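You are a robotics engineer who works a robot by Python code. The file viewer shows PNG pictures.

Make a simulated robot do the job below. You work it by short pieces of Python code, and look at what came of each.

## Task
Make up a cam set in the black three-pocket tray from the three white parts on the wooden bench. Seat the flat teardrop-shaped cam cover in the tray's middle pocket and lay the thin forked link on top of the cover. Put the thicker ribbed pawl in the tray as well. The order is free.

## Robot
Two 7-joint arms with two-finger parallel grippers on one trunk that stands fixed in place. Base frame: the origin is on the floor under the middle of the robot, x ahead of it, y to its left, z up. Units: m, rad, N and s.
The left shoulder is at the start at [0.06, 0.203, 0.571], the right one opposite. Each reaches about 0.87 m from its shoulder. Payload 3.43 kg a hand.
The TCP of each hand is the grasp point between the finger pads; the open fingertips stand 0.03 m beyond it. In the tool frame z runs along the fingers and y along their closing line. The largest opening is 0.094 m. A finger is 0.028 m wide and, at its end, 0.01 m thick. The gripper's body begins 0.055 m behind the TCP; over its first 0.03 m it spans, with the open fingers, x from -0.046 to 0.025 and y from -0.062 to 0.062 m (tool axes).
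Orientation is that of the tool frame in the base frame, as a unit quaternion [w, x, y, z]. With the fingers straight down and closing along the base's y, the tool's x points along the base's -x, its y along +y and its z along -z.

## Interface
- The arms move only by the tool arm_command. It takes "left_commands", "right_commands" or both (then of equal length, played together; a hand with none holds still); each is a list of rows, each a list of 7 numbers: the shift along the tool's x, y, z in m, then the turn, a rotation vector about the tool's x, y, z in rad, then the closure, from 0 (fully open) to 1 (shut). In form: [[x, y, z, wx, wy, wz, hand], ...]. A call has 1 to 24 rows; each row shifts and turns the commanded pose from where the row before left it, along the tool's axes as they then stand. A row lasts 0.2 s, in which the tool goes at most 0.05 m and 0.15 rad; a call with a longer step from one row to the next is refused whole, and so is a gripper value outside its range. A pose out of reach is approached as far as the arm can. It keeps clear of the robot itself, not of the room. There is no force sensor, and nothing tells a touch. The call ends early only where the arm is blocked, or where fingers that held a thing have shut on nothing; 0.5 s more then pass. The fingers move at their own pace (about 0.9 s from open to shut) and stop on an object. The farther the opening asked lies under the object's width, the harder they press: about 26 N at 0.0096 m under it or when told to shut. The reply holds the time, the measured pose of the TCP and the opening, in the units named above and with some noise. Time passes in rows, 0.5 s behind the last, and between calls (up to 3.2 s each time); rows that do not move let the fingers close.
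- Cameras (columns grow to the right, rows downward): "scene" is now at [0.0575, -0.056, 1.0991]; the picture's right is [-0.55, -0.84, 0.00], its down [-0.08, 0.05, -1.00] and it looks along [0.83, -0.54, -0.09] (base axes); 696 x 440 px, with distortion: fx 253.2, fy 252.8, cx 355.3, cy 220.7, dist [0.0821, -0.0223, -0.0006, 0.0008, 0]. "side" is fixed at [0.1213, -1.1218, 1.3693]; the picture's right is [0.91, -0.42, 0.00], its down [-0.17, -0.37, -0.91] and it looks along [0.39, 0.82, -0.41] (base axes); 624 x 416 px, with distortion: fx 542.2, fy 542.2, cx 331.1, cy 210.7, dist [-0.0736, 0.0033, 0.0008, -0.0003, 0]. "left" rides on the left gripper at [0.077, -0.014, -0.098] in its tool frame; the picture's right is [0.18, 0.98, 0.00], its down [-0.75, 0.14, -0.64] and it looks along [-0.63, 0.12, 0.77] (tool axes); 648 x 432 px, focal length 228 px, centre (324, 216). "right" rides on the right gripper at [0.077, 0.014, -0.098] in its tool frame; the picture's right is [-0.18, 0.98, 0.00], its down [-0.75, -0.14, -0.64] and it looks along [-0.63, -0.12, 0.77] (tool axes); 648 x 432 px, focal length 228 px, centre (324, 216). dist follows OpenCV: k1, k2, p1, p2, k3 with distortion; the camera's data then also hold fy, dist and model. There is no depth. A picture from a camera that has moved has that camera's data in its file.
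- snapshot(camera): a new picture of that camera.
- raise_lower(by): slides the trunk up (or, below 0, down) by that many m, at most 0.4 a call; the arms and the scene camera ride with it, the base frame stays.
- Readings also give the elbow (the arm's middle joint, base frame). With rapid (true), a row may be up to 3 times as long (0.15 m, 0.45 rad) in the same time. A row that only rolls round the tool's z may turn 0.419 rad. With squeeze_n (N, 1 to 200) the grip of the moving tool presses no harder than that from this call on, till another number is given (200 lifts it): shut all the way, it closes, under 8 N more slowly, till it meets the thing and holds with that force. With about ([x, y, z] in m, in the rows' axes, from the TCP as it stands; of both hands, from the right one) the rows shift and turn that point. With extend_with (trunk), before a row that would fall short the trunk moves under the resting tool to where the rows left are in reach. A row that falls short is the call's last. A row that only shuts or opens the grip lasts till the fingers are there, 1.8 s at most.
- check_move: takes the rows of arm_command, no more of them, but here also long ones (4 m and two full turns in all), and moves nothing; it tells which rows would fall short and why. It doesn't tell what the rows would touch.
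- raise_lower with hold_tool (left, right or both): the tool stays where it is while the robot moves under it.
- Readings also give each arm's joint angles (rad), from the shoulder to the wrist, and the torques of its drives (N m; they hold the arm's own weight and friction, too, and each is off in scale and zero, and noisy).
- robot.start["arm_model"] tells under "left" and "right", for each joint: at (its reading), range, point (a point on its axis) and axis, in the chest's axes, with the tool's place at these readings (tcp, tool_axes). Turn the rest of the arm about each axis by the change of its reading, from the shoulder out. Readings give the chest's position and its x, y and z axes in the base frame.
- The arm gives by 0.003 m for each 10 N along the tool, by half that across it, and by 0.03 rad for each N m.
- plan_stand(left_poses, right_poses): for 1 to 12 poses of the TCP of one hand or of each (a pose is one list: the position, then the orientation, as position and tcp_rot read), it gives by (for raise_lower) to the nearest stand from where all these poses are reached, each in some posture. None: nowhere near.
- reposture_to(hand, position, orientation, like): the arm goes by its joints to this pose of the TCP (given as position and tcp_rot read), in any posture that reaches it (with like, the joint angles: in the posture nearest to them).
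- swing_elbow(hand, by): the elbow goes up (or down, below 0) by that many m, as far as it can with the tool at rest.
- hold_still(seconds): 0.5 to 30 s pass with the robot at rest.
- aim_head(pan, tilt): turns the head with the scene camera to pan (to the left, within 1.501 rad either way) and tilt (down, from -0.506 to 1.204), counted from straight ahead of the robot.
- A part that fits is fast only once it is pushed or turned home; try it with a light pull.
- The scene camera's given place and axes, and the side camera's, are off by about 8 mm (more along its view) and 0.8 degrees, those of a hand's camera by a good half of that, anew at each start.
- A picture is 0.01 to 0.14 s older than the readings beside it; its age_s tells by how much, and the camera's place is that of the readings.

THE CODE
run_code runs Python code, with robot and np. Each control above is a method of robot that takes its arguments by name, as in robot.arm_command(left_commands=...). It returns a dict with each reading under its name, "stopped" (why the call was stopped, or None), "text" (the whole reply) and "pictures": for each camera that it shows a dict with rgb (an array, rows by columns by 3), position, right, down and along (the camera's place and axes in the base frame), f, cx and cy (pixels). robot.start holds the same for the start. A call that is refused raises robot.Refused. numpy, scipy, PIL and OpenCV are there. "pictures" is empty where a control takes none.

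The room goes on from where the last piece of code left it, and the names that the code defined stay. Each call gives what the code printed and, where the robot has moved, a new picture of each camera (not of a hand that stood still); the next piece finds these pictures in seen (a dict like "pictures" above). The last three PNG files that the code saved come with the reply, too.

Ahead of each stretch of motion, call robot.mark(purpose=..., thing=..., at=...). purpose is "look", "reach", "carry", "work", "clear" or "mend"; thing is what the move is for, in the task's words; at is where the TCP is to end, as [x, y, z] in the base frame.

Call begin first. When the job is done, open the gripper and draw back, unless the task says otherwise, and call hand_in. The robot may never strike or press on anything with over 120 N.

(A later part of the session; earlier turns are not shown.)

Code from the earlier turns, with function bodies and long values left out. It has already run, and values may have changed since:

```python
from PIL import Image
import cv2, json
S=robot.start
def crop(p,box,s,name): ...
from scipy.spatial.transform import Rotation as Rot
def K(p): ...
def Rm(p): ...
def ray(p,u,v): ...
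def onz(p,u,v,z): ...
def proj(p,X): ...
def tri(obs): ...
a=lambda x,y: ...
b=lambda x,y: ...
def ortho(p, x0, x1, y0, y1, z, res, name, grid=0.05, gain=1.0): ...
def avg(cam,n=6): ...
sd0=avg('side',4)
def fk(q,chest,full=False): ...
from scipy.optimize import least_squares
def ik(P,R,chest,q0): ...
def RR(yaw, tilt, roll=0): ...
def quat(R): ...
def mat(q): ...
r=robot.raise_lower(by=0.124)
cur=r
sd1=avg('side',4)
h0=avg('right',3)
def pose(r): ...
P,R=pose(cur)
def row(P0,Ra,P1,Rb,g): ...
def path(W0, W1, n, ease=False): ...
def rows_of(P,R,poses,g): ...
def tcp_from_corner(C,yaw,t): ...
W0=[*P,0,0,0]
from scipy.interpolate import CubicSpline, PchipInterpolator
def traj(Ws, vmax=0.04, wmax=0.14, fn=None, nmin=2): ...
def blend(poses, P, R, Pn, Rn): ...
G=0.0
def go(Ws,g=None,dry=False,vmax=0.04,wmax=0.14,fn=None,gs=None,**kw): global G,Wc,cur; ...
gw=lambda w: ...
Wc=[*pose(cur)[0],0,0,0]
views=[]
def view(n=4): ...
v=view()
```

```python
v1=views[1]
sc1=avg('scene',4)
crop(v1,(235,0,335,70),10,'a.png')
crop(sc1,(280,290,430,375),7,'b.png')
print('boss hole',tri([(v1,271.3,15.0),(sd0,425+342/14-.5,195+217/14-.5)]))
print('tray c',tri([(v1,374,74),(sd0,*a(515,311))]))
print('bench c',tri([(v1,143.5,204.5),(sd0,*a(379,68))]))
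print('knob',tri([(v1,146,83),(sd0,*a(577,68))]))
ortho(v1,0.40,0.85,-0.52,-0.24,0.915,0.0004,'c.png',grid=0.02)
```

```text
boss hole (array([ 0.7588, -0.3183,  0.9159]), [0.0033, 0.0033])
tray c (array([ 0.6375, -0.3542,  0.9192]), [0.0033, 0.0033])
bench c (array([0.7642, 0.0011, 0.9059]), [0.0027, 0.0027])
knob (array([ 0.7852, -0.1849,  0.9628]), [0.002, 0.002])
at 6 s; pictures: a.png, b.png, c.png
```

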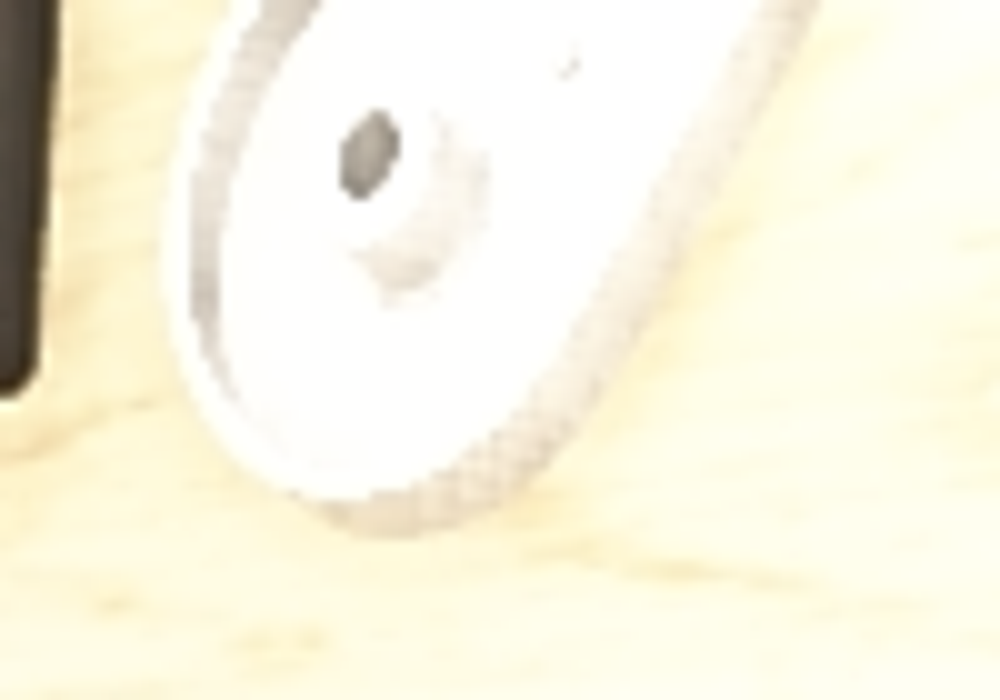

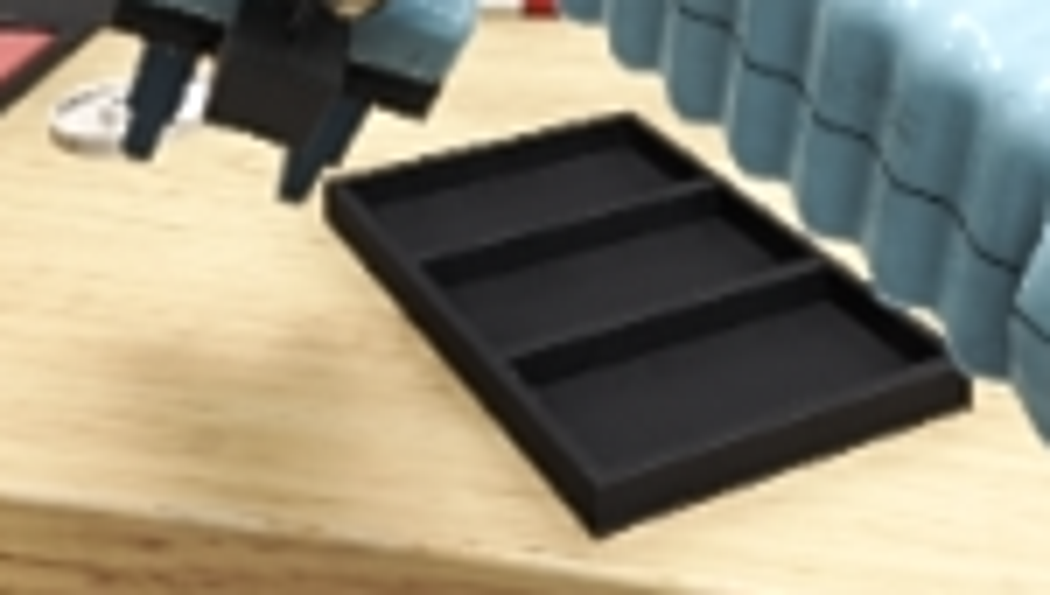

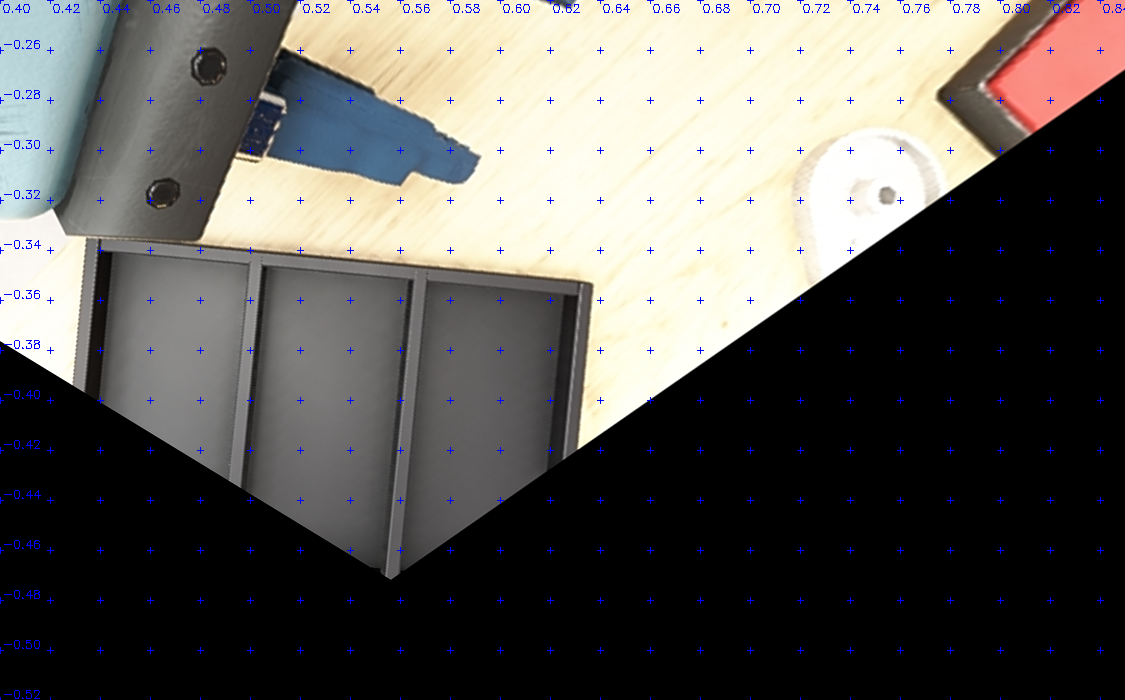

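```python
robot.mark(purpose="reach",thing="cam cover",at=[float(x) for x in tcp_from_corner((0.757,-0.317,0.905),-4,50)])
go([[*tcp_from_corner((0.725,-0.315,0.945),-4,50),-4,50,-180]],g=gw(0.024))
v2=view();crop(v2,(230,40,510,220),4,'a.png')
ortho(v2,0.55,0.85,-0.50,-0.24,0.91,0.0003,'c.png',grid=0.02,gain=0.6)
sd2=avg('side',4);crop(sd2,(360,130,520,250),7,'b.png')
```

```text
5 rows; pos [ 0.7096 -0.311   0.9787] err [-0.0015  0.003   0.0037] rot err [ 0.007  -0.0039  0.0025] w 0.0242 q [0.103, 0.597, 0.562, 0.611, -0.829, 1.169, -3.004] tq [-5.98, -17.71, 2.68, -5.02, -0.17, -0.94, -0.06] chest [0.002, -0.0001, 0.6937]
at 9 s; pictures: scene, right, side, a.png, c.png, b.png
```

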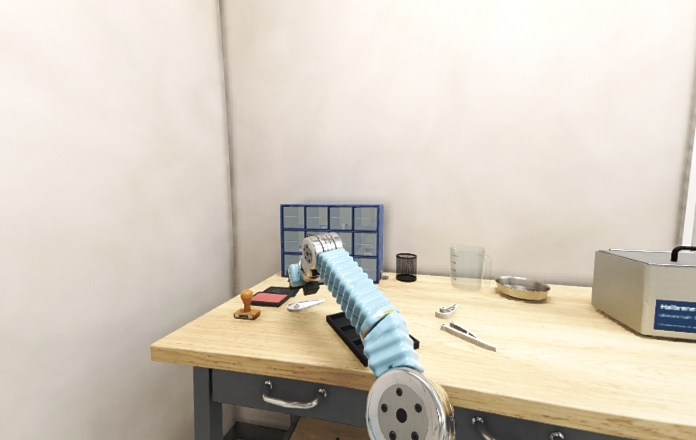

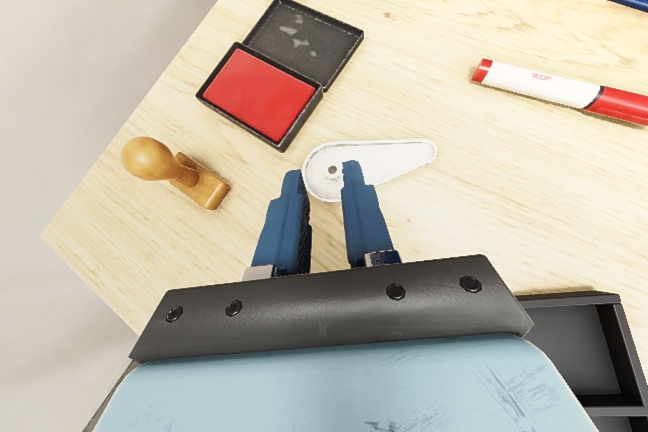

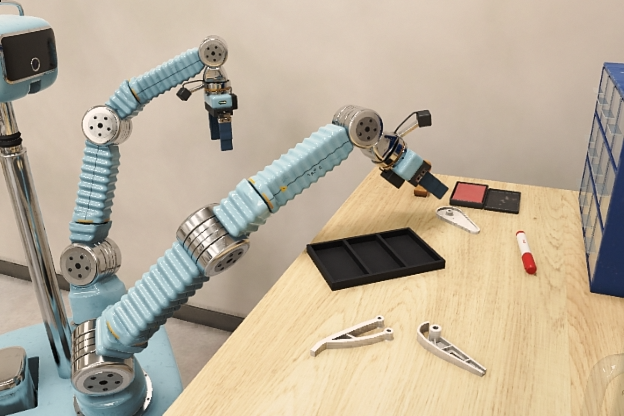

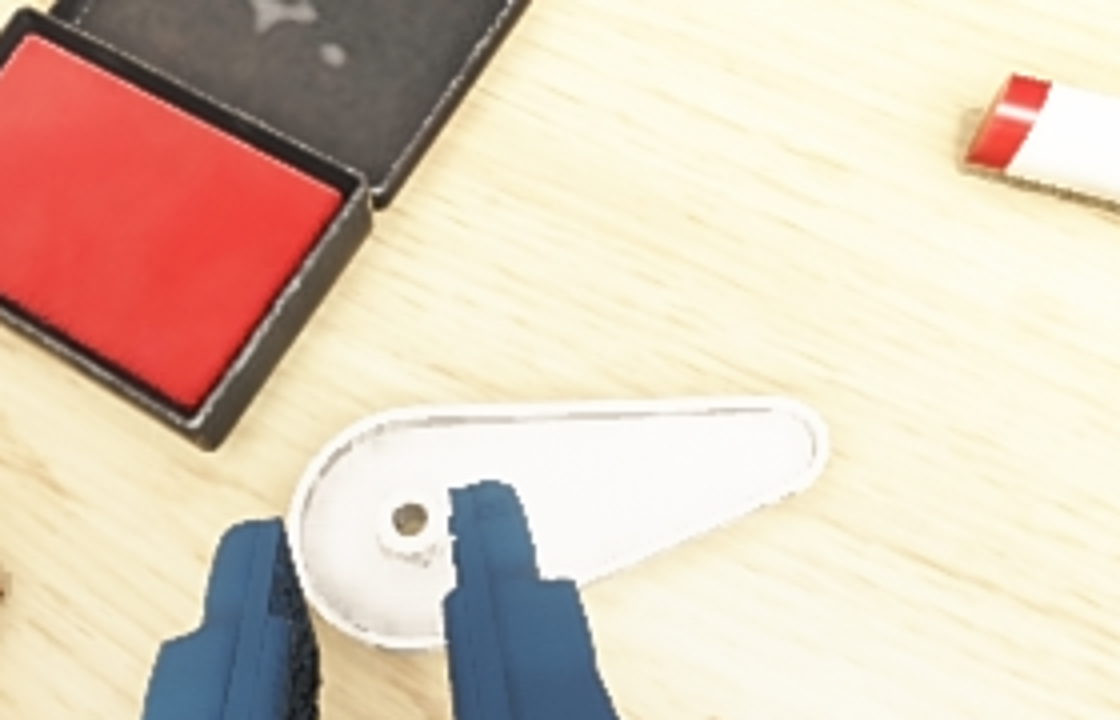

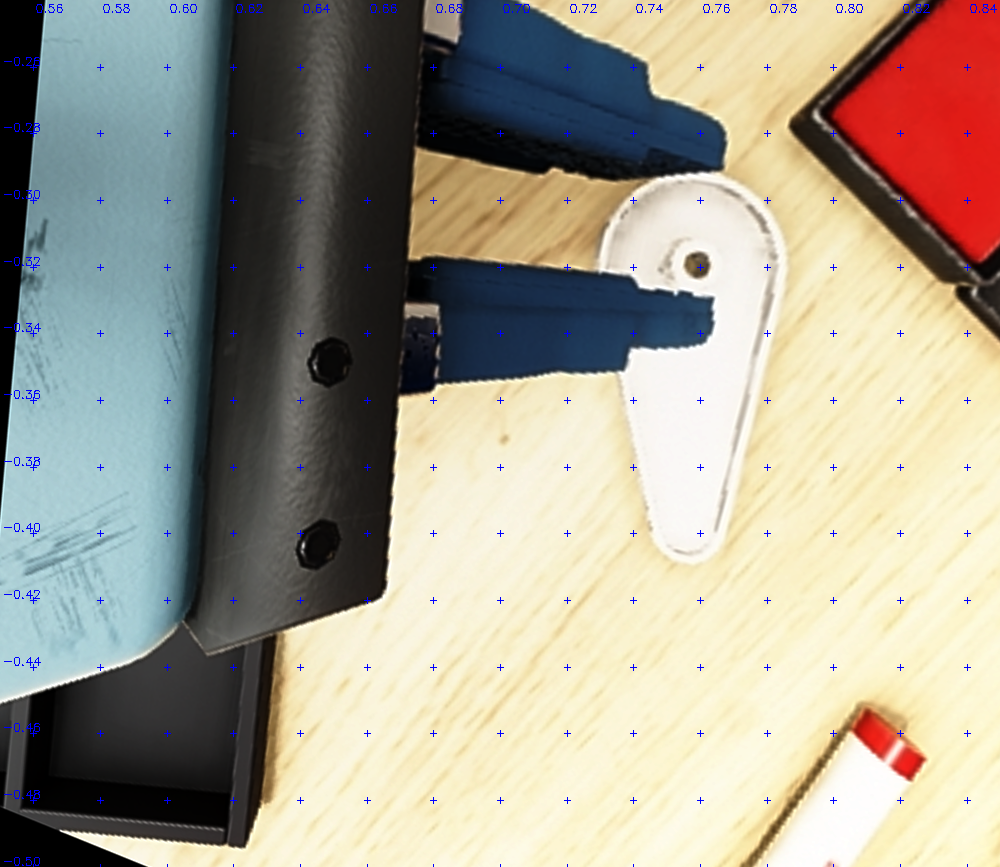

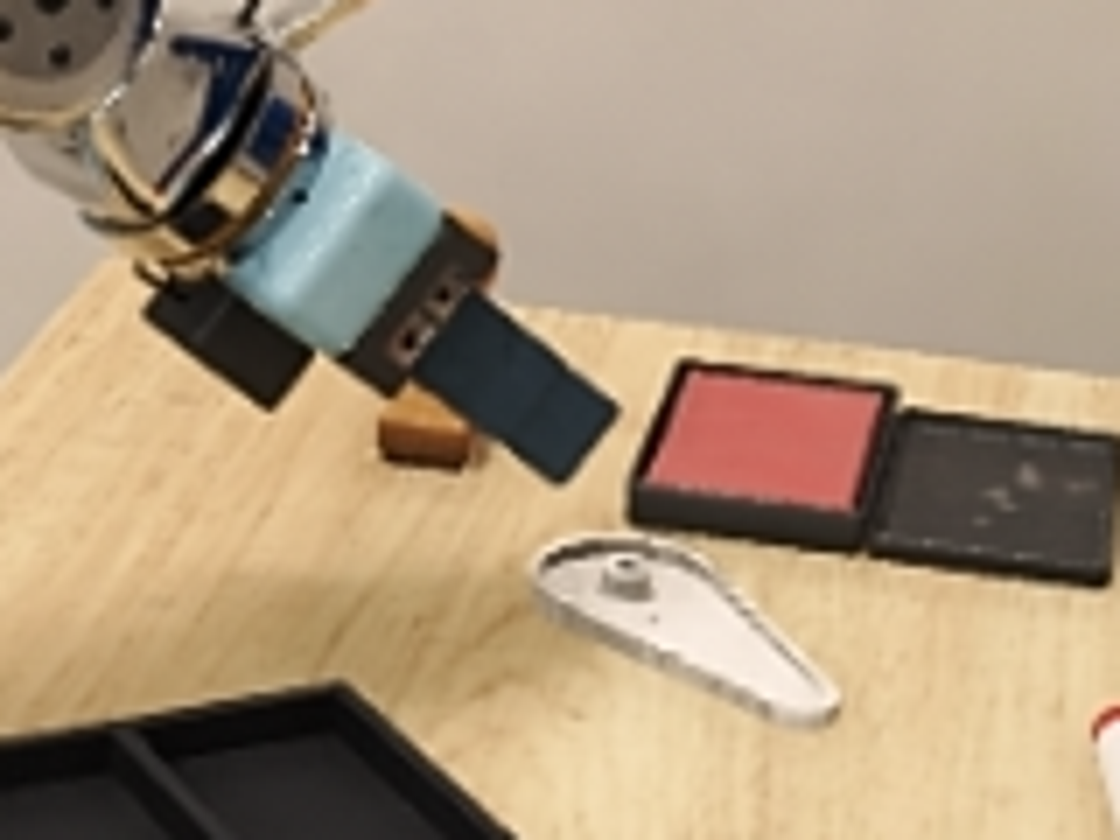

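```python
ms=[]
for r_ in (S,cur):
    p=r_['pictures'].get('right')
    if p is None: continue
    P,R=pose(r_);ms.append((R.T@(p['position']-P),R.T@Rm(p)));print(ms[-1])
for v in views: print(v['R'].T@(v['position']-v['P']),Rot.from_matrix(v['R'].T@Rm(v)@ms[0][1].T).as_rotvec())
print([robot.snapshot(camera='right')['pictures']['right']['position'] for i in range(4)])
def sheet(items,name,r=10,s=12,cols=5,gam=1.4):
    tiles=[]
    for lab,p,u,v in items:
        u0,v0=int(round(u)),int(round(v))
        im=cv2.copyMakeBorder(p['rgb'],40,40,40,40,cv2.BORDER_CONSTANT)[v0+40-r:v0+41+r,u0+40-r:u0+41+r]
        im=cv2.resize(im,None,fx=s,fy=s,interpolation=cv2.INTER_CUBIC);im=(255*(im/255.)**(1/gam)).astype('u1')
        cv2.drawMarker(im,(int((u-u0+r+.5)*s),int((v-v0+r+.5)*s)),(0,255,0),0,14,1)
        cv2.putText(im,'%s %.1f,%.1f'%(lab,u,v),(3,14),0,.45,(255,0,255),1);im[-1]=255;im[:,-1]=255;tiles.append(im)
    while len(tiles)%cols: tiles.append(np.zeros_like(tiles[0]))
    Image.fromarray(np.vstack([np.hstack(tiles[i:i+cols]) for i in range(0,len(tiles),cols)])).save(name)
sheet([('v1 boss',v1,271.4,15),('v1 trayB',v1,374,74),('v1 bench',v1,143.5,204.5),('v1 knob',v1,146,83),('v1 padred',v1,227,29),
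       ('v2 boss',v2,332,169.3),('v2 trayC',v2,620,294.5),('v2 bench',v2,40,237),('v2 padred',v2,278,142.5),('v2 padred2',v2,202,96),
       ('v1 padred2',v1,168,40),('v1 fL',v1,287.5,171.7),('v1 fR',v1,355.3,160),('v2 fL',v2,300,169.3),('v2 fR',v2,342,162),
       ('v1 padbot',v1,238,39),('v2 padbot',v2,283,152.5),('v1 trayA',v1,526,313),('v1 fL2',v1,298.5,205),('v2 fL2',v2,310,205)],'a.png')
sheet([('boss',sd0,448.9,210),('trayA',sd0,306.3,244.3),('trayB',sd0,408.5,227),('trayC',sd0,445,260.3),('trayD',sd0,332.5,283.3),
       ('trayCb',sd0,444.5,267.7),('trayDb',sd0,332.5,290),('bench',sd0,374.3,166.5),('padred',sd0,451.7,198.7),('padred2',sd0,457.3,182.5),
       ('padbot',sd0,449.3,204.3),('f2 up',sd2,448.5,188),('f2 low',sd2,439.3,199),('f1 a',sd1,221.3,223.5),('f1 b',sd1,236.8,220.3)],'b.png')
```

```text
(array([ 0.0787,  0.0137, -0.0981]), array([[-0.1844, -0.7533, -0.6313],
       [ 0.9829, -0.1404, -0.1195],
       [ 0.0014, -0.6425,  0.7662]]))
[ 0.0775  0.0137 -0.0988] [ 0.0012  0.0003 -0.0002]
[ 0.0752  0.0151 -0.1001] [ 0.0008  0.0013 -0.0018]
[ 0.0764  0.0166 -0.0995] [-0.0008  0.0028 -0.0012]
[array([ 0.681 , -0.3266,  1.101 ]), array([ 0.681 , -0.3266,  1.101 ]), array([ 0.681 , -0.3266,  1.101 ]), array([ 0.681 , -0.3266,  1.101 ])]
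at 9 s; pictures: a.png, b.png
```

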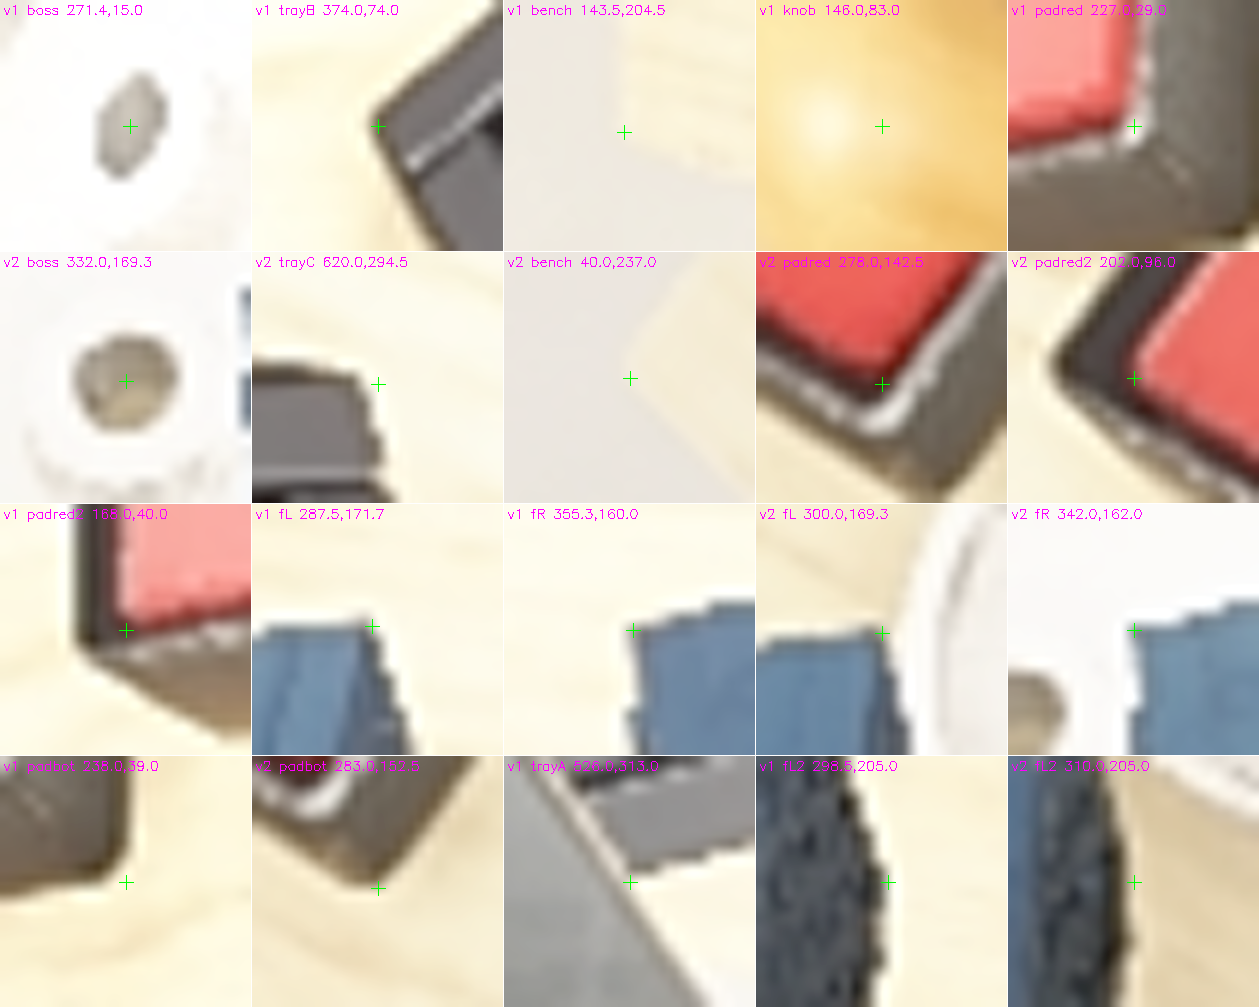

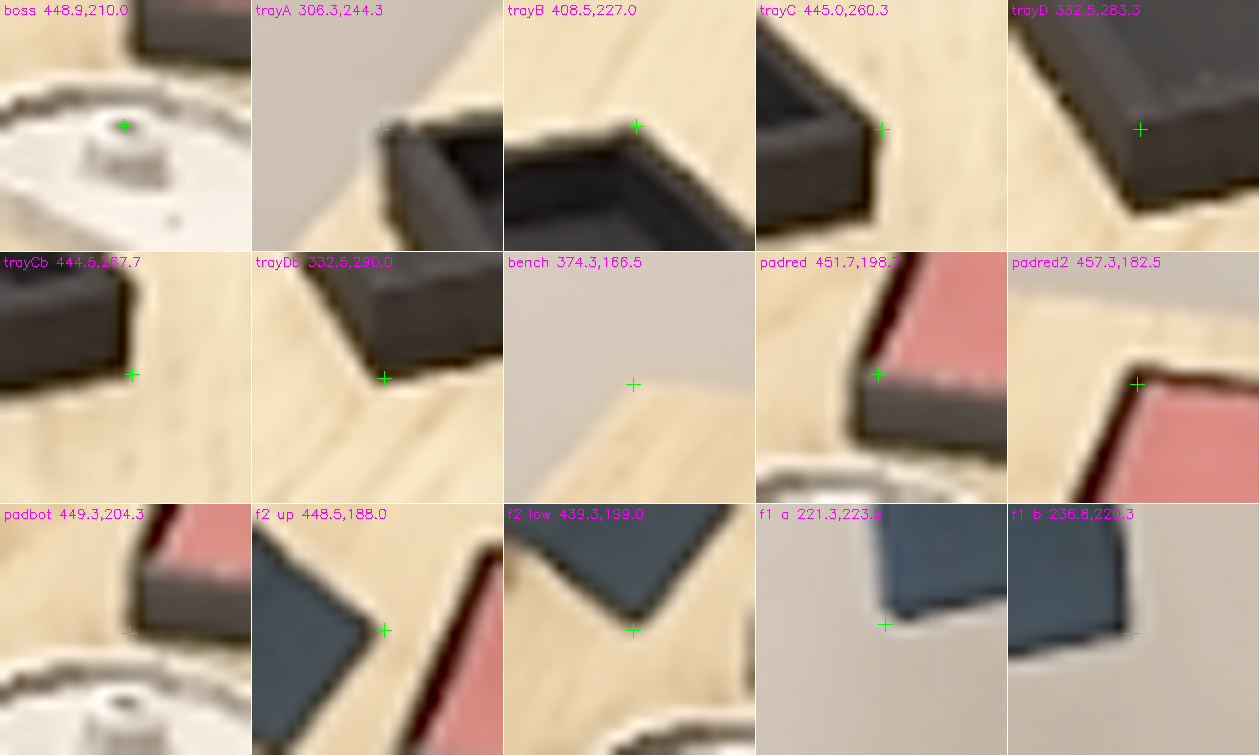

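```python
tM=np.array([0.0772,0.0142,-0.098]);al=np.radians(10.55);be=np.radians(40)
RM=np.array([[-np.sin(al),np.cos(al),0],[-np.cos(be)*np.cos(al),-np.cos(be)*np.sin(al),-np.sin(be)],[-np.sin(be)*np.cos(al),-np.sin(be)*np.sin(al),np.cos(be)]]).T
def tcp_of(v): R=Rm(v)@RM.T;return v['position']-R@tM,R
for v in views: print(tcp_of(v)[0],v['P'])
def grain(pa,pb,box,z,res=0.0007,win=18,srch=22,step=18,thr=0.72):
    A=ortho(pa,*box,z,res,None,grid=0).astype('f4');B=ortho(pb,*box,z,res,None,grid=0).astype('f4')
    def prep(I):
        m=((I[...,0]-I[...,2]>6)&(I[...,0]>190)&(I[...,2]>110)&(I[...,1]>170)).astype('u1');m=cv2.erode(cv2.morphologyEx(m,cv2.MORPH_CLOSE,np.ones((5,5))),np.ones((11,11)))
        g=I[...,2];return cv2.GaussianBlur(g,(0,0),1.2)-cv2.GaussianBlur(g,(0,0),5),m
    ga,ma=prep(A);gb,mb=prep(B);out=[];e=win+srch
    for j in range(e,A.shape[0]-e,step):
        for i in range(e,A.shape[1]-e,step):
            if ma[j-win:j+win+1,i-win:i+win+1].min()==0: continue
            c=cv2.matchTemplate(gb[j-e:j+e+1,i-e:i+e+1],ga[j-win:j+win+1,i-win:i+win+1],cv2.TM_CCOEFF_NORMED)
            y,x=np.unravel_index(c.argmax(),c.shape)
            if c[y,x]<thr or not(0<y<2*srch and 0<x<2*srch) or not mb[j+y-srch,i+x-srch]: continue
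            H=np.array([[c[y,x+1]+c[y,x-1]-2*c[y,x],(c[y+1,x+1]+c[y-1,x-1]-c[y+1,x-1]-c[y-1,x+1])/4],[0,c[y+1,x]+c[y-1,x]-2*c[y,x]]]);H[1,0]=H[0,1]
            d=np.clip(-np.linalg.solve(H,[(c[y,x+1]-c[y,x-1])/2,(c[y+1,x]-c[y-1,x])/2]),-1,1)+[x-srch,y-srch]
            Xa=np.array([box[0]+i*res,box[3]-j*res,z]);Xb=Xa+[d[0]*res,-d[1]*res,0]
            out.append((proj(pa,Xa)[0],proj(pb,Xb)[0],Xa,Xb-Xa,c[y,x]))
    return out
m12=grain(v1,v2,(0.6,0.9,-0.45,0.0),0.90)
print(len(m12))
for m in m12[::max(1,len(m12)//25)]: print(m[2],m[3],round(float(m[4]),2))
```

```text
[ 0.3204 -0.2029  0.9802] [ 0.3208 -0.202   0.9795]
[ 0.5574 -0.2855  0.9905] [ 0.5602 -0.286   0.9903]
[ 0.7082 -0.3133  0.9792] [ 0.7096 -0.311   0.9787]
142
[ 0.7162 -0.028   0.9   ] [-0.0013 -0.0005  0.    ] 0.91
[ 0.7792 -0.028   0.9   ] [-0.0013 -0.0001  0.    ] 0.93
[ 0.7414 -0.0406  0.9   ] [-0.0014 -0.0002  0.    ] 0.97
[ 0.8044 -0.0406  0.9   ] [-0.001   0.0001  0.    ] 0.72
[ 0.7414 -0.0532  0.9   ] [-0.0014 -0.0002  0.    ] 0.9
[ 0.8044 -0.0532  0.9   ] [-0.0013 -0.0002  0.    ] 0.94
[ 0.6784 -0.0658  0.9   ] [-0.0021 -0.0025  0.    ] 0.91
[ 0.7414 -0.0658  0.9   ] [-0.0013 -0.0008  0.    ] 0.77
[ 0.8044 -0.0658  0.9   ] [-0.0015 -0.0004  0.    ] 0.94
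[ 0.8674 -0.0658  0.9   ] [ 0.0084 -0.0108  0.    ] 0.84
[ 0.7036 -0.0784  0.9   ] [-0.0011 -0.0007  0.    ] 0.91
[ 0.7666 -0.0784  0.9   ] [-0.0013 -0.0005  0.    ] 0.88
[ 0.8296 -0.0784  0.9   ] [-0.0002  0.0008  0.    ] 0.86
[ 0.6532 -0.091   0.9   ] [0.0016 0.0007 0.    ] 0.87
[ 0.7162 -0.091   0.9   ] [-0.0015 -0.0012  0.    ] 0.73
[ 0.7792 -0.091   0.9   ] [-0.0012 -0.0006  0.    ] 0.9
[ 0.6784 -0.1036  0.9   ] [-0.0012 -0.001   0.    ] 0.93
[ 0.754  -0.1036  0.9   ] [-0.0013 -0.0009  0.    ] 0.88
[ 0.691  -0.1162  0.9   ] [-0.001  -0.0009  0.    ] 0.94
[ 0.754  -0.1162  0.9   ] [-0.0011 -0.0008  0.    ] 0.88
[ 0.7288 -0.1288  0.9   ] [-0.001  -0.0009  0.    ] 0.95
[ 0.7036 -0.1414  0.9   ] [-0.0008 -0.001   0.    ] 0.95
[ 0.7666 -0.1414  0.9   ] [-0.0007 -0.0006  0.    ] 0.91
[ 0.754 -0.154  0.9  ] [-0.0008 -0.0009  0.    ] 0.95
[ 0.7036 -0.1792  0.9   ] [-0.0008 -0.0013  0.    ] 0.98
[ 0.7162 -0.1918  0.9   ] [-0.0008 -0.0013  0.    ] 0.98
[ 0.7288 -0.2044  0.9   ] [-0.0007 -0.0014  0.    ] 0.97
[ 0.7288 -0.2296  0.9   ] [0.0032 0.002  0.    ] 0.72
[ 0.7666 -0.2422  0.9   ] [-0.0006 -0.0014  0.    ] 0.98
at 9 s; pictures: none, as the robot has not moved
```

```python
OBS=[(1,'boss',271.5,15.0),(2,'boss',332,169.4),('s','boss',448.9,210),
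(1,'B',373.5,73.8),('s','B',408.5,227),(2,'C',618.7,293.8),('s','C',444.7,260.0),('s','A',306.3,243.9),('s','D',332.3,283),('s','Cb',444.3,267.7),('s','Db',332.2,290.2),
(1,'bench',143,205.7),(2,'bench',38.8,237),('s','bench',374.5,166.3),
(1,'pr',226.5,28),(2,'pr',278,141.5),('s','pr',451.7,198.7),(1,'pr2',167.3,39),(2,'pr2',201.8,95.5),('s','pr2',457.5,182.3),
(1,'pb',237.8,38.7),(2,'pb',282.8,153),('s','pb',449.3,204.5)]
FH=[((1,-.047),246.0,177.5),((-1,-.047),261.5,210.7),((1,.047),401.2,151.8),((-1,.047),399.7,191.7),((1,-.02),287.6,171.5),((1,.02),355.3,160),((1,-.0121),300,169.2),((1,.0121),342.2,162)]
FS=[(2,(.0135,.021,.03),448.0,188),(2,(-.0135,.021,.03),439.3,198.8),(0,(.0135,-.056,.03),221.7,223.3),(0,(-.0135,-.056,.03),236.6,220.3)]
GR=[(1,2,m[0],m[1]) for m in m12 if m[4]>0.88 and np.linalg.norm(m[3][:2]-[-.001,-.0008])<0.002][::2]
def cams(x,nv):
    out={};T=[]
    for i in range(nv):
        P,R=tcp_of(views[i]);d=x[12+6*i:18+6*i];P=P+d[:3];R=Rot.from_rotvec(d[3:]).as_matrix()@R;T.append((P,R))
        Rc=R@RM@Rot.from_rotvec(x[3:6]).as_matrix();p=dict(views[i]);p.update(position=P+R@(tM+RM@x[:3]),right=Rc[:,0],down=Rc[:,1],along=Rc[:,2],cx=323.5,cy=215.5);out[i]=p
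    Rc=Rm(sd0)@Rot.from_rotvec(x[9:12]).as_matrix();p=dict(sd0);p.update(position=sd0['position']+Rm(sd0)@x[6:9],right=Rc[:,0],down=Rc[:,1],along=Rc[:,2]);out['s']=p
    return out,T
def traypt(t,n):
    cx,cy,yw,L,W,zt,zb,wall=t;ex=np.array([np.cos(yw),np.sin(yw),0]);ey=np.array([-ex[1],ex[0],0])
    if isinstance(n,tuple): # (pocket -1..1, side x, side y): inner top corner
        pw=(L-4*wall)/3;return np.array([cx,cy,zt])+ex*(n[0]*(pw+wall)+n[1]*pw/2)+ey*n[2]*(W/2-wall)
    sx,sy=dict(A=(-1,1),B=(1,1),C=(1,-1),D=(-1,-1))[n[0]]
    return np.array([cx,cy,zb if len(n)>1 else zt])+ex*sx*L/2+ey*sy*W/2
OBS+=[(1,(0,1,1),428.0,145.0),(1,(0,-1,1),473.3,216.3),(1,(-1,1,1),478,223.3),(1,(1,-1,1),424,138.7)]
FREE=dict(boss=[.758,-.319,.912],bench=[.77,0,.9],pr=[.8,-.27,.915],pr2=[.85,-.22,.915],pb=[.79,-.27,.9])
def BA():
    global CAM,TC,PT,TRAY,XB
    nv=len(views);o=12+6*nv;names=list(FREE)
    x0=np.r_[np.zeros(o),[.532,-.412,-.09,.203,.136,.917,.9,.005],[0,0,0],np.ravel([FREE[n] for n in names])]
    def f(x,show=False):
        C,T=cams(x,nv);t=x[o:o+8];fg=x[o+8:o+11];X=dict(zip(names,x[o+11:].reshape(-1,3)));r=[]
        for c,n,u,v in OBS:
            e=proj(C[c],X[n] if n in X else traypt(t,n))[0]-[u,v];r+=list(e/0.5)
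            if show and np.abs(e).max()>0.7: print(c,n,e.round(2))
        P,R=T[0]
        for (sx,y),u,v in FH:
            e=proj(C[0],P+R@np.array([sx*(.014+fg[0]),y+np.sign(y)*fg[1],.03+fg[2]]))[0]-[u,v];r+=list(e/0.4)
            if show and np.abs(e).max()>0.7: print('fh',e.round(2))
        for i,q,u,v in FS:
            e=proj(C['s'],T[i][0]+T[i][1]@(np.array(q)+[0,0,fg[2]]))[0]-[u,v];r+=list(e/0.5)
            if show and np.abs(e).max()>0.7: print('fs',e.round(2))
        for i,j,ua,ub in GR: r+=list((onz(C[i],*ua,t[6])-onz(C[j],*ub,t[6]))[:2]/0.0007)
        r+=[(X['bench'][2]-t[6])/.001,(X['pb'][2]-t[6])/.001]
        r+=list(x[:3]/.004)+list(x[3:6]/.007)+list(x[6:9]/.01)+list(x[9:12]/.014)+list(fg/.0007)
        r+=list((x[12:o].reshape(-1,6)/[.0006,.0006,.0006,.002,.002,.002]).ravel())
        return np.array(r)
    s=least_squares(f,x0,x_scale=0.001,loss='soft_l1',f_scale=1.5,max_nfev=30);x=s.x;f(x,True);XB=x
    sig=np.sqrt(np.diag(np.linalg.inv(s.jac.T@s.jac)))
    CAM,TC=cams(x,nv);TRAY=x[o:o+8];PT=dict(zip(names,x[o+11:].reshape(-1,3)))
    print('cost',s.cost,len(s.fun),'hand',x[:6],'side',x[6:12]);print(x[12:o].reshape(-1,6));print('tray',TRAY,sig[o:o+8],'finger',x[o+8:o+11]);print(PT,sig[o+11:o+14])
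BA()
ortho(CAM[2],0.70,0.82,-0.42,-0.28,TRAY[6]+0.007,0.00015,'c.png',grid=0.01,gain=0.35)
print(TC[2][0]+TC[2][1]@[-.014,0,.03])
```

```text
fh [0.12 0.7 ]
cost 17.136263648523766 211 hand [-0.0014 -0.0026  0.0012 -0.0027  0.0058 -0.0024] side [ 0.0041  0.0033 -0.0076 -0.002  -0.0071  0.004 ]
[[-0.0002  0.     -0.      0.      0.     -0.0001]
 [ 0.0009 -0.0008  0.0002  0.0009 -0.0006 -0.0009]
 [-0.0005  0.0008 -0.0002 -0.0011  0.0007 -0.0003]]
tray [ 0.5317 -0.4128 -0.0924  0.2024  0.1365  0.915   0.9006  0.0055] [0.0008 0.0009 0.0037 0.0008 0.0009 0.0011 0.0011 0.0003] finger [-0.0001  0.0009  0.    ]
{'boss': array([ 0.759 , -0.3189,  0.9118]), 'bench': array([0.7637, 0.0046, 0.9006]), 'pr': array([ 0.7972, -0.2752,  0.9126]), 'pr2': array([ 0.8652, -0.206 ,  0.915 ]), 'pb': array([ 0.7916, -0.2751,  0.9005])} [0.0012 0.0008 0.0013]
[ 0.7219 -0.3132  0.9491]
at 9 s; pictures: c.png
```

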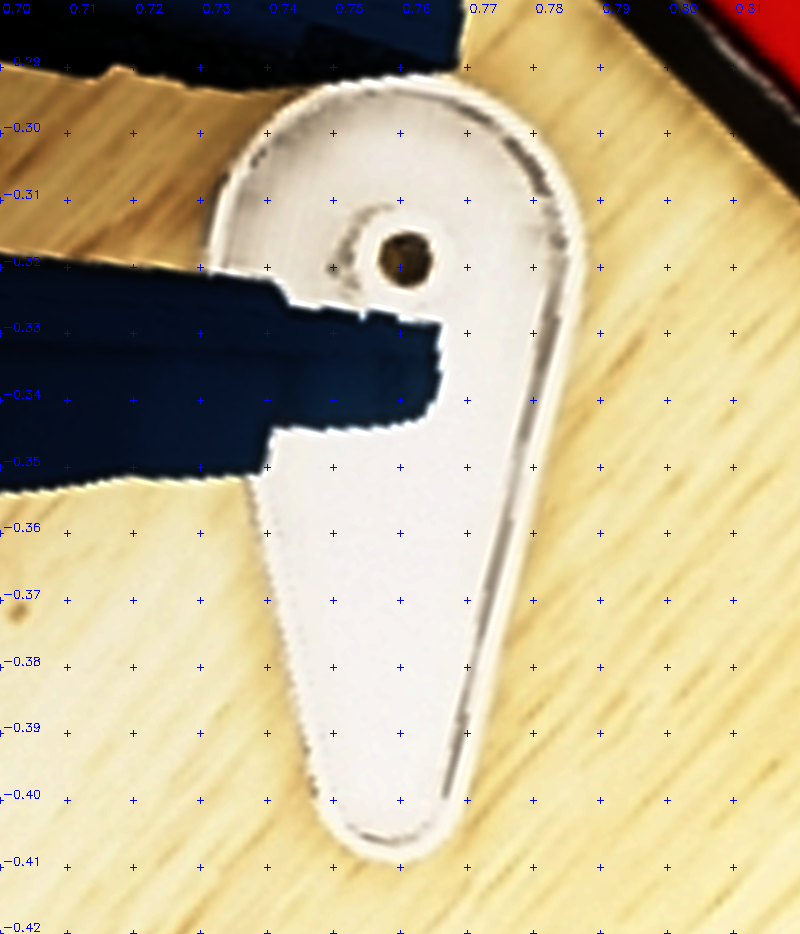

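```python
def now(): return tcp_of(robot.snapshot(camera='right')['pictures']['right'])
def go(Ws,g=None,dry=False,vmax=0.04,wmax=0.14,fn=None,gs=None,pre=[],post=[],**kw):
    global cur,Wc,G
    fn=fn or (lambda w:RR(*w[3:6]))
    P,R=now()
    ps=blend(traj([Wc]+list(Ws),vmax,wmax,fn),P,R,np.array(Wc[:3]),fn(np.array(Wc)))
    g=G if g is None else g
    gg=np.linspace(G,g,len(ps)+1)[1:] if gs is None else np.interp(np.arange(1,len(ps)+1)/len(ps),gs,[G,g])
    rs=pre+rows_of(P,R,ps,gg)+post
    c=robot.check_move(right_commands=rs[:24])['text']
    if dry or 'every row' not in c: print('NOT RUN',len(rs),c);return
    for i in range(0,len(rs),24):
        cur=robot.arm_command(right_commands=rs[i:i+24],**kw)
        if cur['stopped']: print('STOP',cur['stopped']);break
    Wc=list(Ws[-1]);G=rs[-1][6];P,R=now()
    print(len(rs),'rows; pos',P,'read',cur['right_position'],'err',P-ps[-1][0],'rot err',Rot.from_matrix(R@ps[-1][1].T).as_rotvec(),'\ncorner',P+R@[-.014,0,.03],'w',cur['right_width'],'q',cur['right_joint angles'],'tq',cur['right_joint torques'],'chest',cur['chest position'])
def cal(v):
    P,R=tcp_of(v);Rc=R@RM@Rot.from_rotvec(XB[3:6]).as_matrix();p=dict(v);p.update(position=P+R@(tM+RM@XB[:3]),right=Rc[:,0],down=Rc[:,1],along=Rc[:,2],cx=323.5,cy=215.5);return p
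def side(n=4):
    p=dict(CAM['s']);p['rgb']=avg('side',n)['rgb'];return p
go([[*tcp_from_corner((0.758,-0.3192,0.9165),-9,50),-9,50,-180]],g=gw(0.021),vmax=0.02,gs=[0,0.01])
v3=view();s3=side()
crop(v3,(250,130,510,280),4,'a.png');crop(s3,(400,170,500,245),10,'b.png')
```

```text
4 rows; pos [ 0.7447 -0.3172  0.9462] read [0.7464, -0.3161, 0.9465] err [ 0.0005 -0.0002 -0.0003] rot err [0.0013 0.0018 0.0066] 
corner [ 0.7584 -0.3193  0.9162] w 0.021 q [0.031, 0.747, 0.499, 0.429, -0.894, 1.178, -2.978] tq [-6.5, -19.39, 1.82, -4.66, -0.3, -0.98, -0.04] chest [0.0018, -0.0001, 0.6939]
at 10 s; pictures: scene, right, side, a.png, b.png
```

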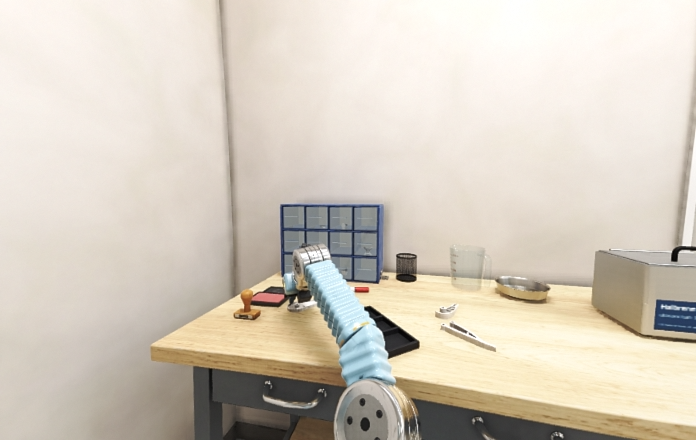

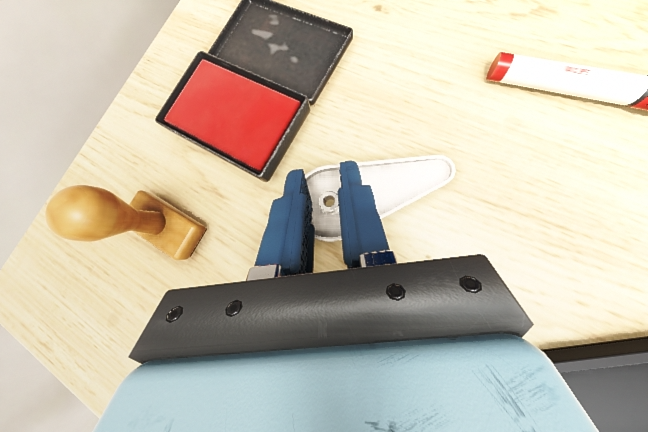

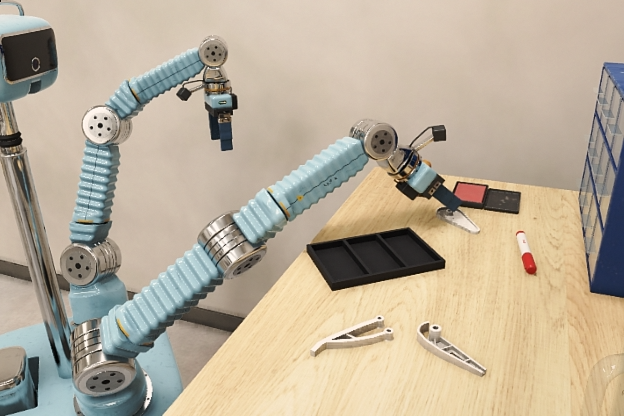

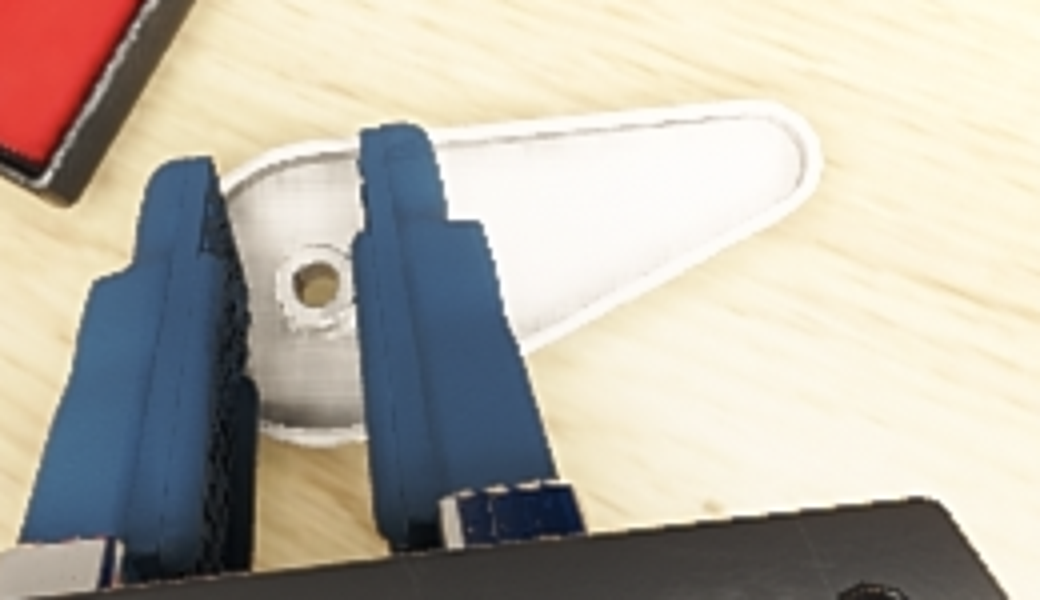

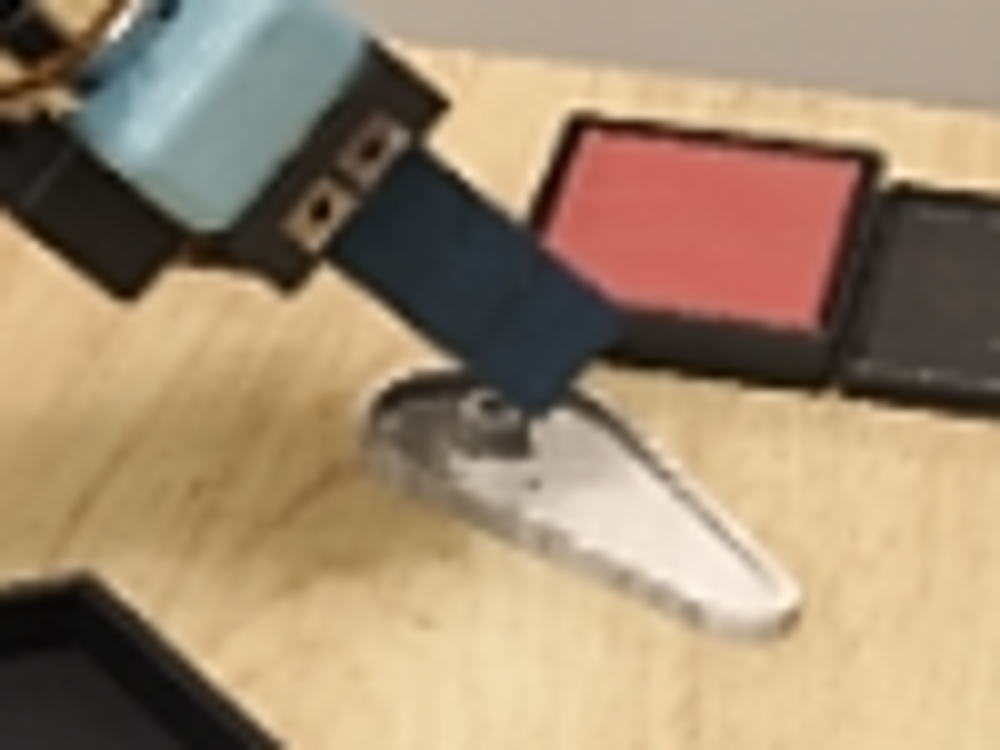

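```python
c3=cal(v3);P,R=tcp_of(v3)
print('pred boss',proj(c3,PT['boss']),'seen',250+315/4-.5,130+285/4-.5)
print('pred corner side',proj(CAM['s'],[P+R@[-.0135,.0195,.03],P+R@[.0135,.0195,.03]]),'seen',400+53.9-.5,170+41.8-.5,400+62.8-.5,170+32.5-.5)
OBS+=[(3,'boss',328.3,200.8)]
FS+=[(3,(-.0135,.0195,.03),453.4,211.4),(3,(.0135,.0195,.03),462.3,202)]
m23=grain(CAM[2],c3,(0.66,0.98,-0.55,-0.05),0.9005,srch=8)
gd=[m for m in m23 if m[4]>0.9 and np.linalg.norm(m[3])<0.003];print(len(gd),np.mean([m[3] for m in gd],0))
GR+=[(2,3,m[0],m[1]) for m in gd[::max(1,len(gd)//25)]]
BA()
print('corner',TC[3][0]+TC[3][1]@[-.014,0,.03])
```

```text
pred boss [[328.3258 202.5582]] seen 328.25 200.75
pred corner side [[453.8688 211.8053]
 [462.5564 201.3672]] seen 453.4 211.3 462.3 202.0
213 [ 0.0011 -0.0006  0.    ]
fs [-0.29 -0.73]
cost 20.82163294877902 277 hand [-0.0014 -0.0026  0.0009 -0.0024  0.0055 -0.0021] side [ 0.0037  0.0037 -0.0088 -0.0018 -0.0065  0.0039]
[[-0.0002  0.     -0.0001  0.      0.0001 -0.0001]
 [ 0.0011 -0.0009  0.0001  0.0008 -0.0004 -0.0009]
 [ 0.0001  0.0006 -0.0003 -0.0011  0.0009 -0.0006]
 [-0.0007  0.0001  0.0003  0.0003 -0.0003  0.0002]]
tray [ 0.5318 -0.413  -0.0925  0.2027  0.1366  0.9148  0.9002  0.0054] [0.0007 0.0008 0.0035 0.0008 0.0009 0.001  0.001  0.0003] finger [-0.0001  0.001   0.0001]
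{'boss': array([ 0.7596, -0.3191,  0.9116]), 'bench': array([0.7647, 0.0053, 0.9003]), 'pr': array([ 0.7979, -0.2753,  0.9125]), 'pr2': array([ 0.8661, -0.206 ,  0.9149]), 'pb': array([ 0.7923, -0.2752,  0.9002])} [0.0009 0.0005 0.0011]
corner [ 0.7578 -0.3191  0.9165]
at 10 s; pictures: none, as the robot has not moved
```

```python
Z=lambda g:[0,0,0,0,0,0,float(g)]
go([[*tcp_from_corner((0.7602,-0.3193,0.9042),-9,50),-9,50,-180]],vmax=0.008,post=[Z(G),Z(1.0)],squeeze_n=20)
v4=view();s4=side()
crop(v4,(250,130,510,280),4,'a.png');crop(s4,(400,170,500,245),10,'b.png')
```

```text
5 rows; pos [ 0.7469 -0.3171  0.9352] read [0.7479, -0.3172, 0.9353] err [ 0.0005 -0.      0.001 ] rot err [-0.0018  0.0001 -0.0055] 
corner [ 0.7607 -0.3194  0.9052] w 0.0136 q [0.068, 0.705, 0.489, 0.557, -0.895, 1.114, -2.915] tq [-6.8, -18.56, 2.8, -5.69, -0.24, -0.86, -0.1] chest [0.0018, -0.0001, 0.6939]
at 13 s; pictures: scene, right, side, a.png, b.png
```

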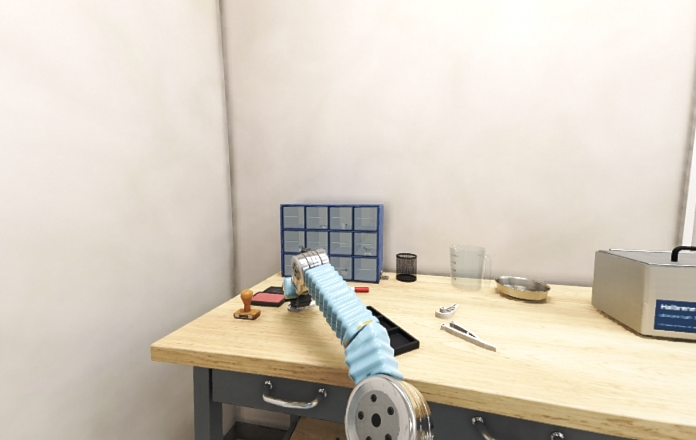

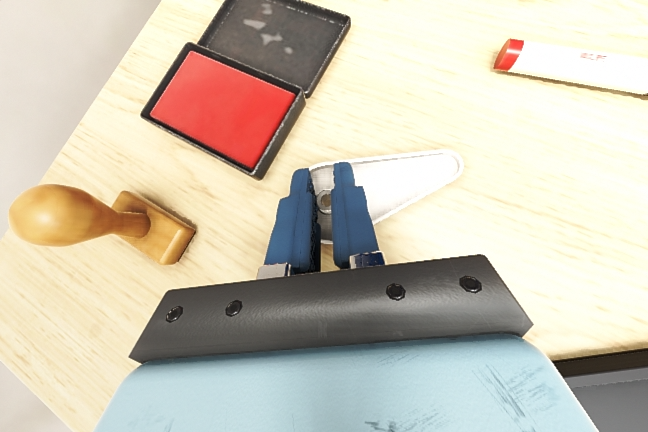

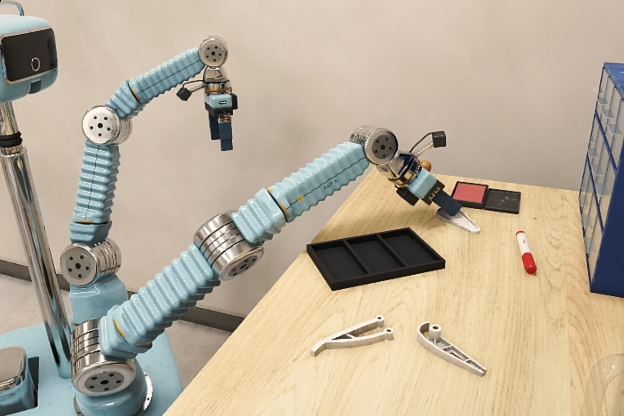

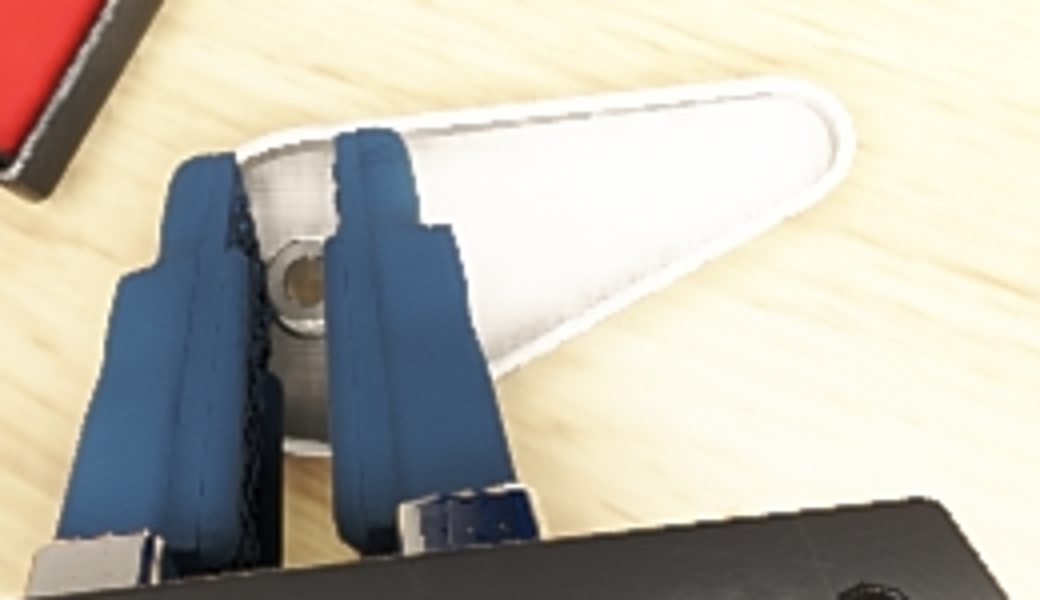

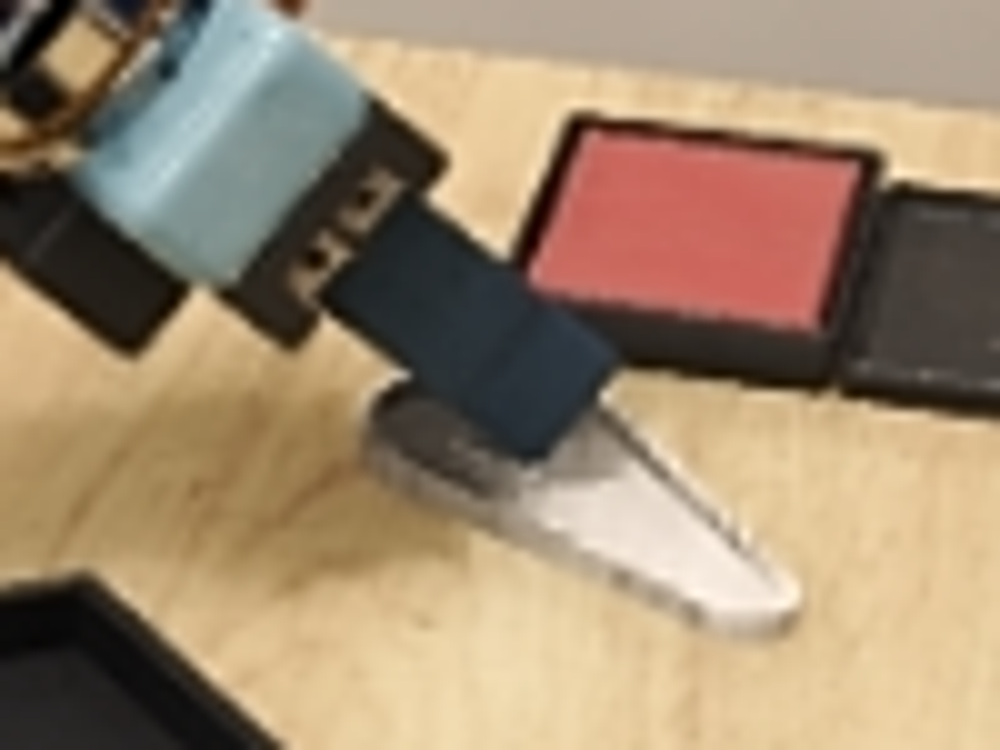

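```python
def WC(c,yaw,t,roll=-180): return [*tcp_from_corner(c,yaw,t),yaw,t,roll]
robot.mark(purpose="carry",thing="cam cover",at=[float(x) for x in tcp_from_corner((0.5347,-0.3821,0.908),-13.5,50)])
go([WC((0.752,-0.320,0.922),-9,50),WC((0.715,-0.328,0.946),-10,50)],vmax=0.02)
v5=view();s5=side()
crop(v5,(250,130,510,280),4,'a.png');crop(s5,(380,160,500,245),9,'b.png')
```

```text
5 rows; pos [ 0.7006 -0.3251  0.9743] read [0.7014, -0.325, 0.9741] err [-0.0006  0.0004 -0.0017] rot err [-0.0036  0.0006  0.0048] 
corner [ 0.7144 -0.3276  0.9443] w 0.0136 q [0.103, 0.545, 0.496, 0.709, -0.86, 1.141, -2.882] tq [-6.4, -16.6, 2.93, -5.87, -0.31, -0.86, -0.14] chest [0.0016, -0.0001, 0.6939]
at 14 s; pictures: scene, right, side, a.png, b.png
```

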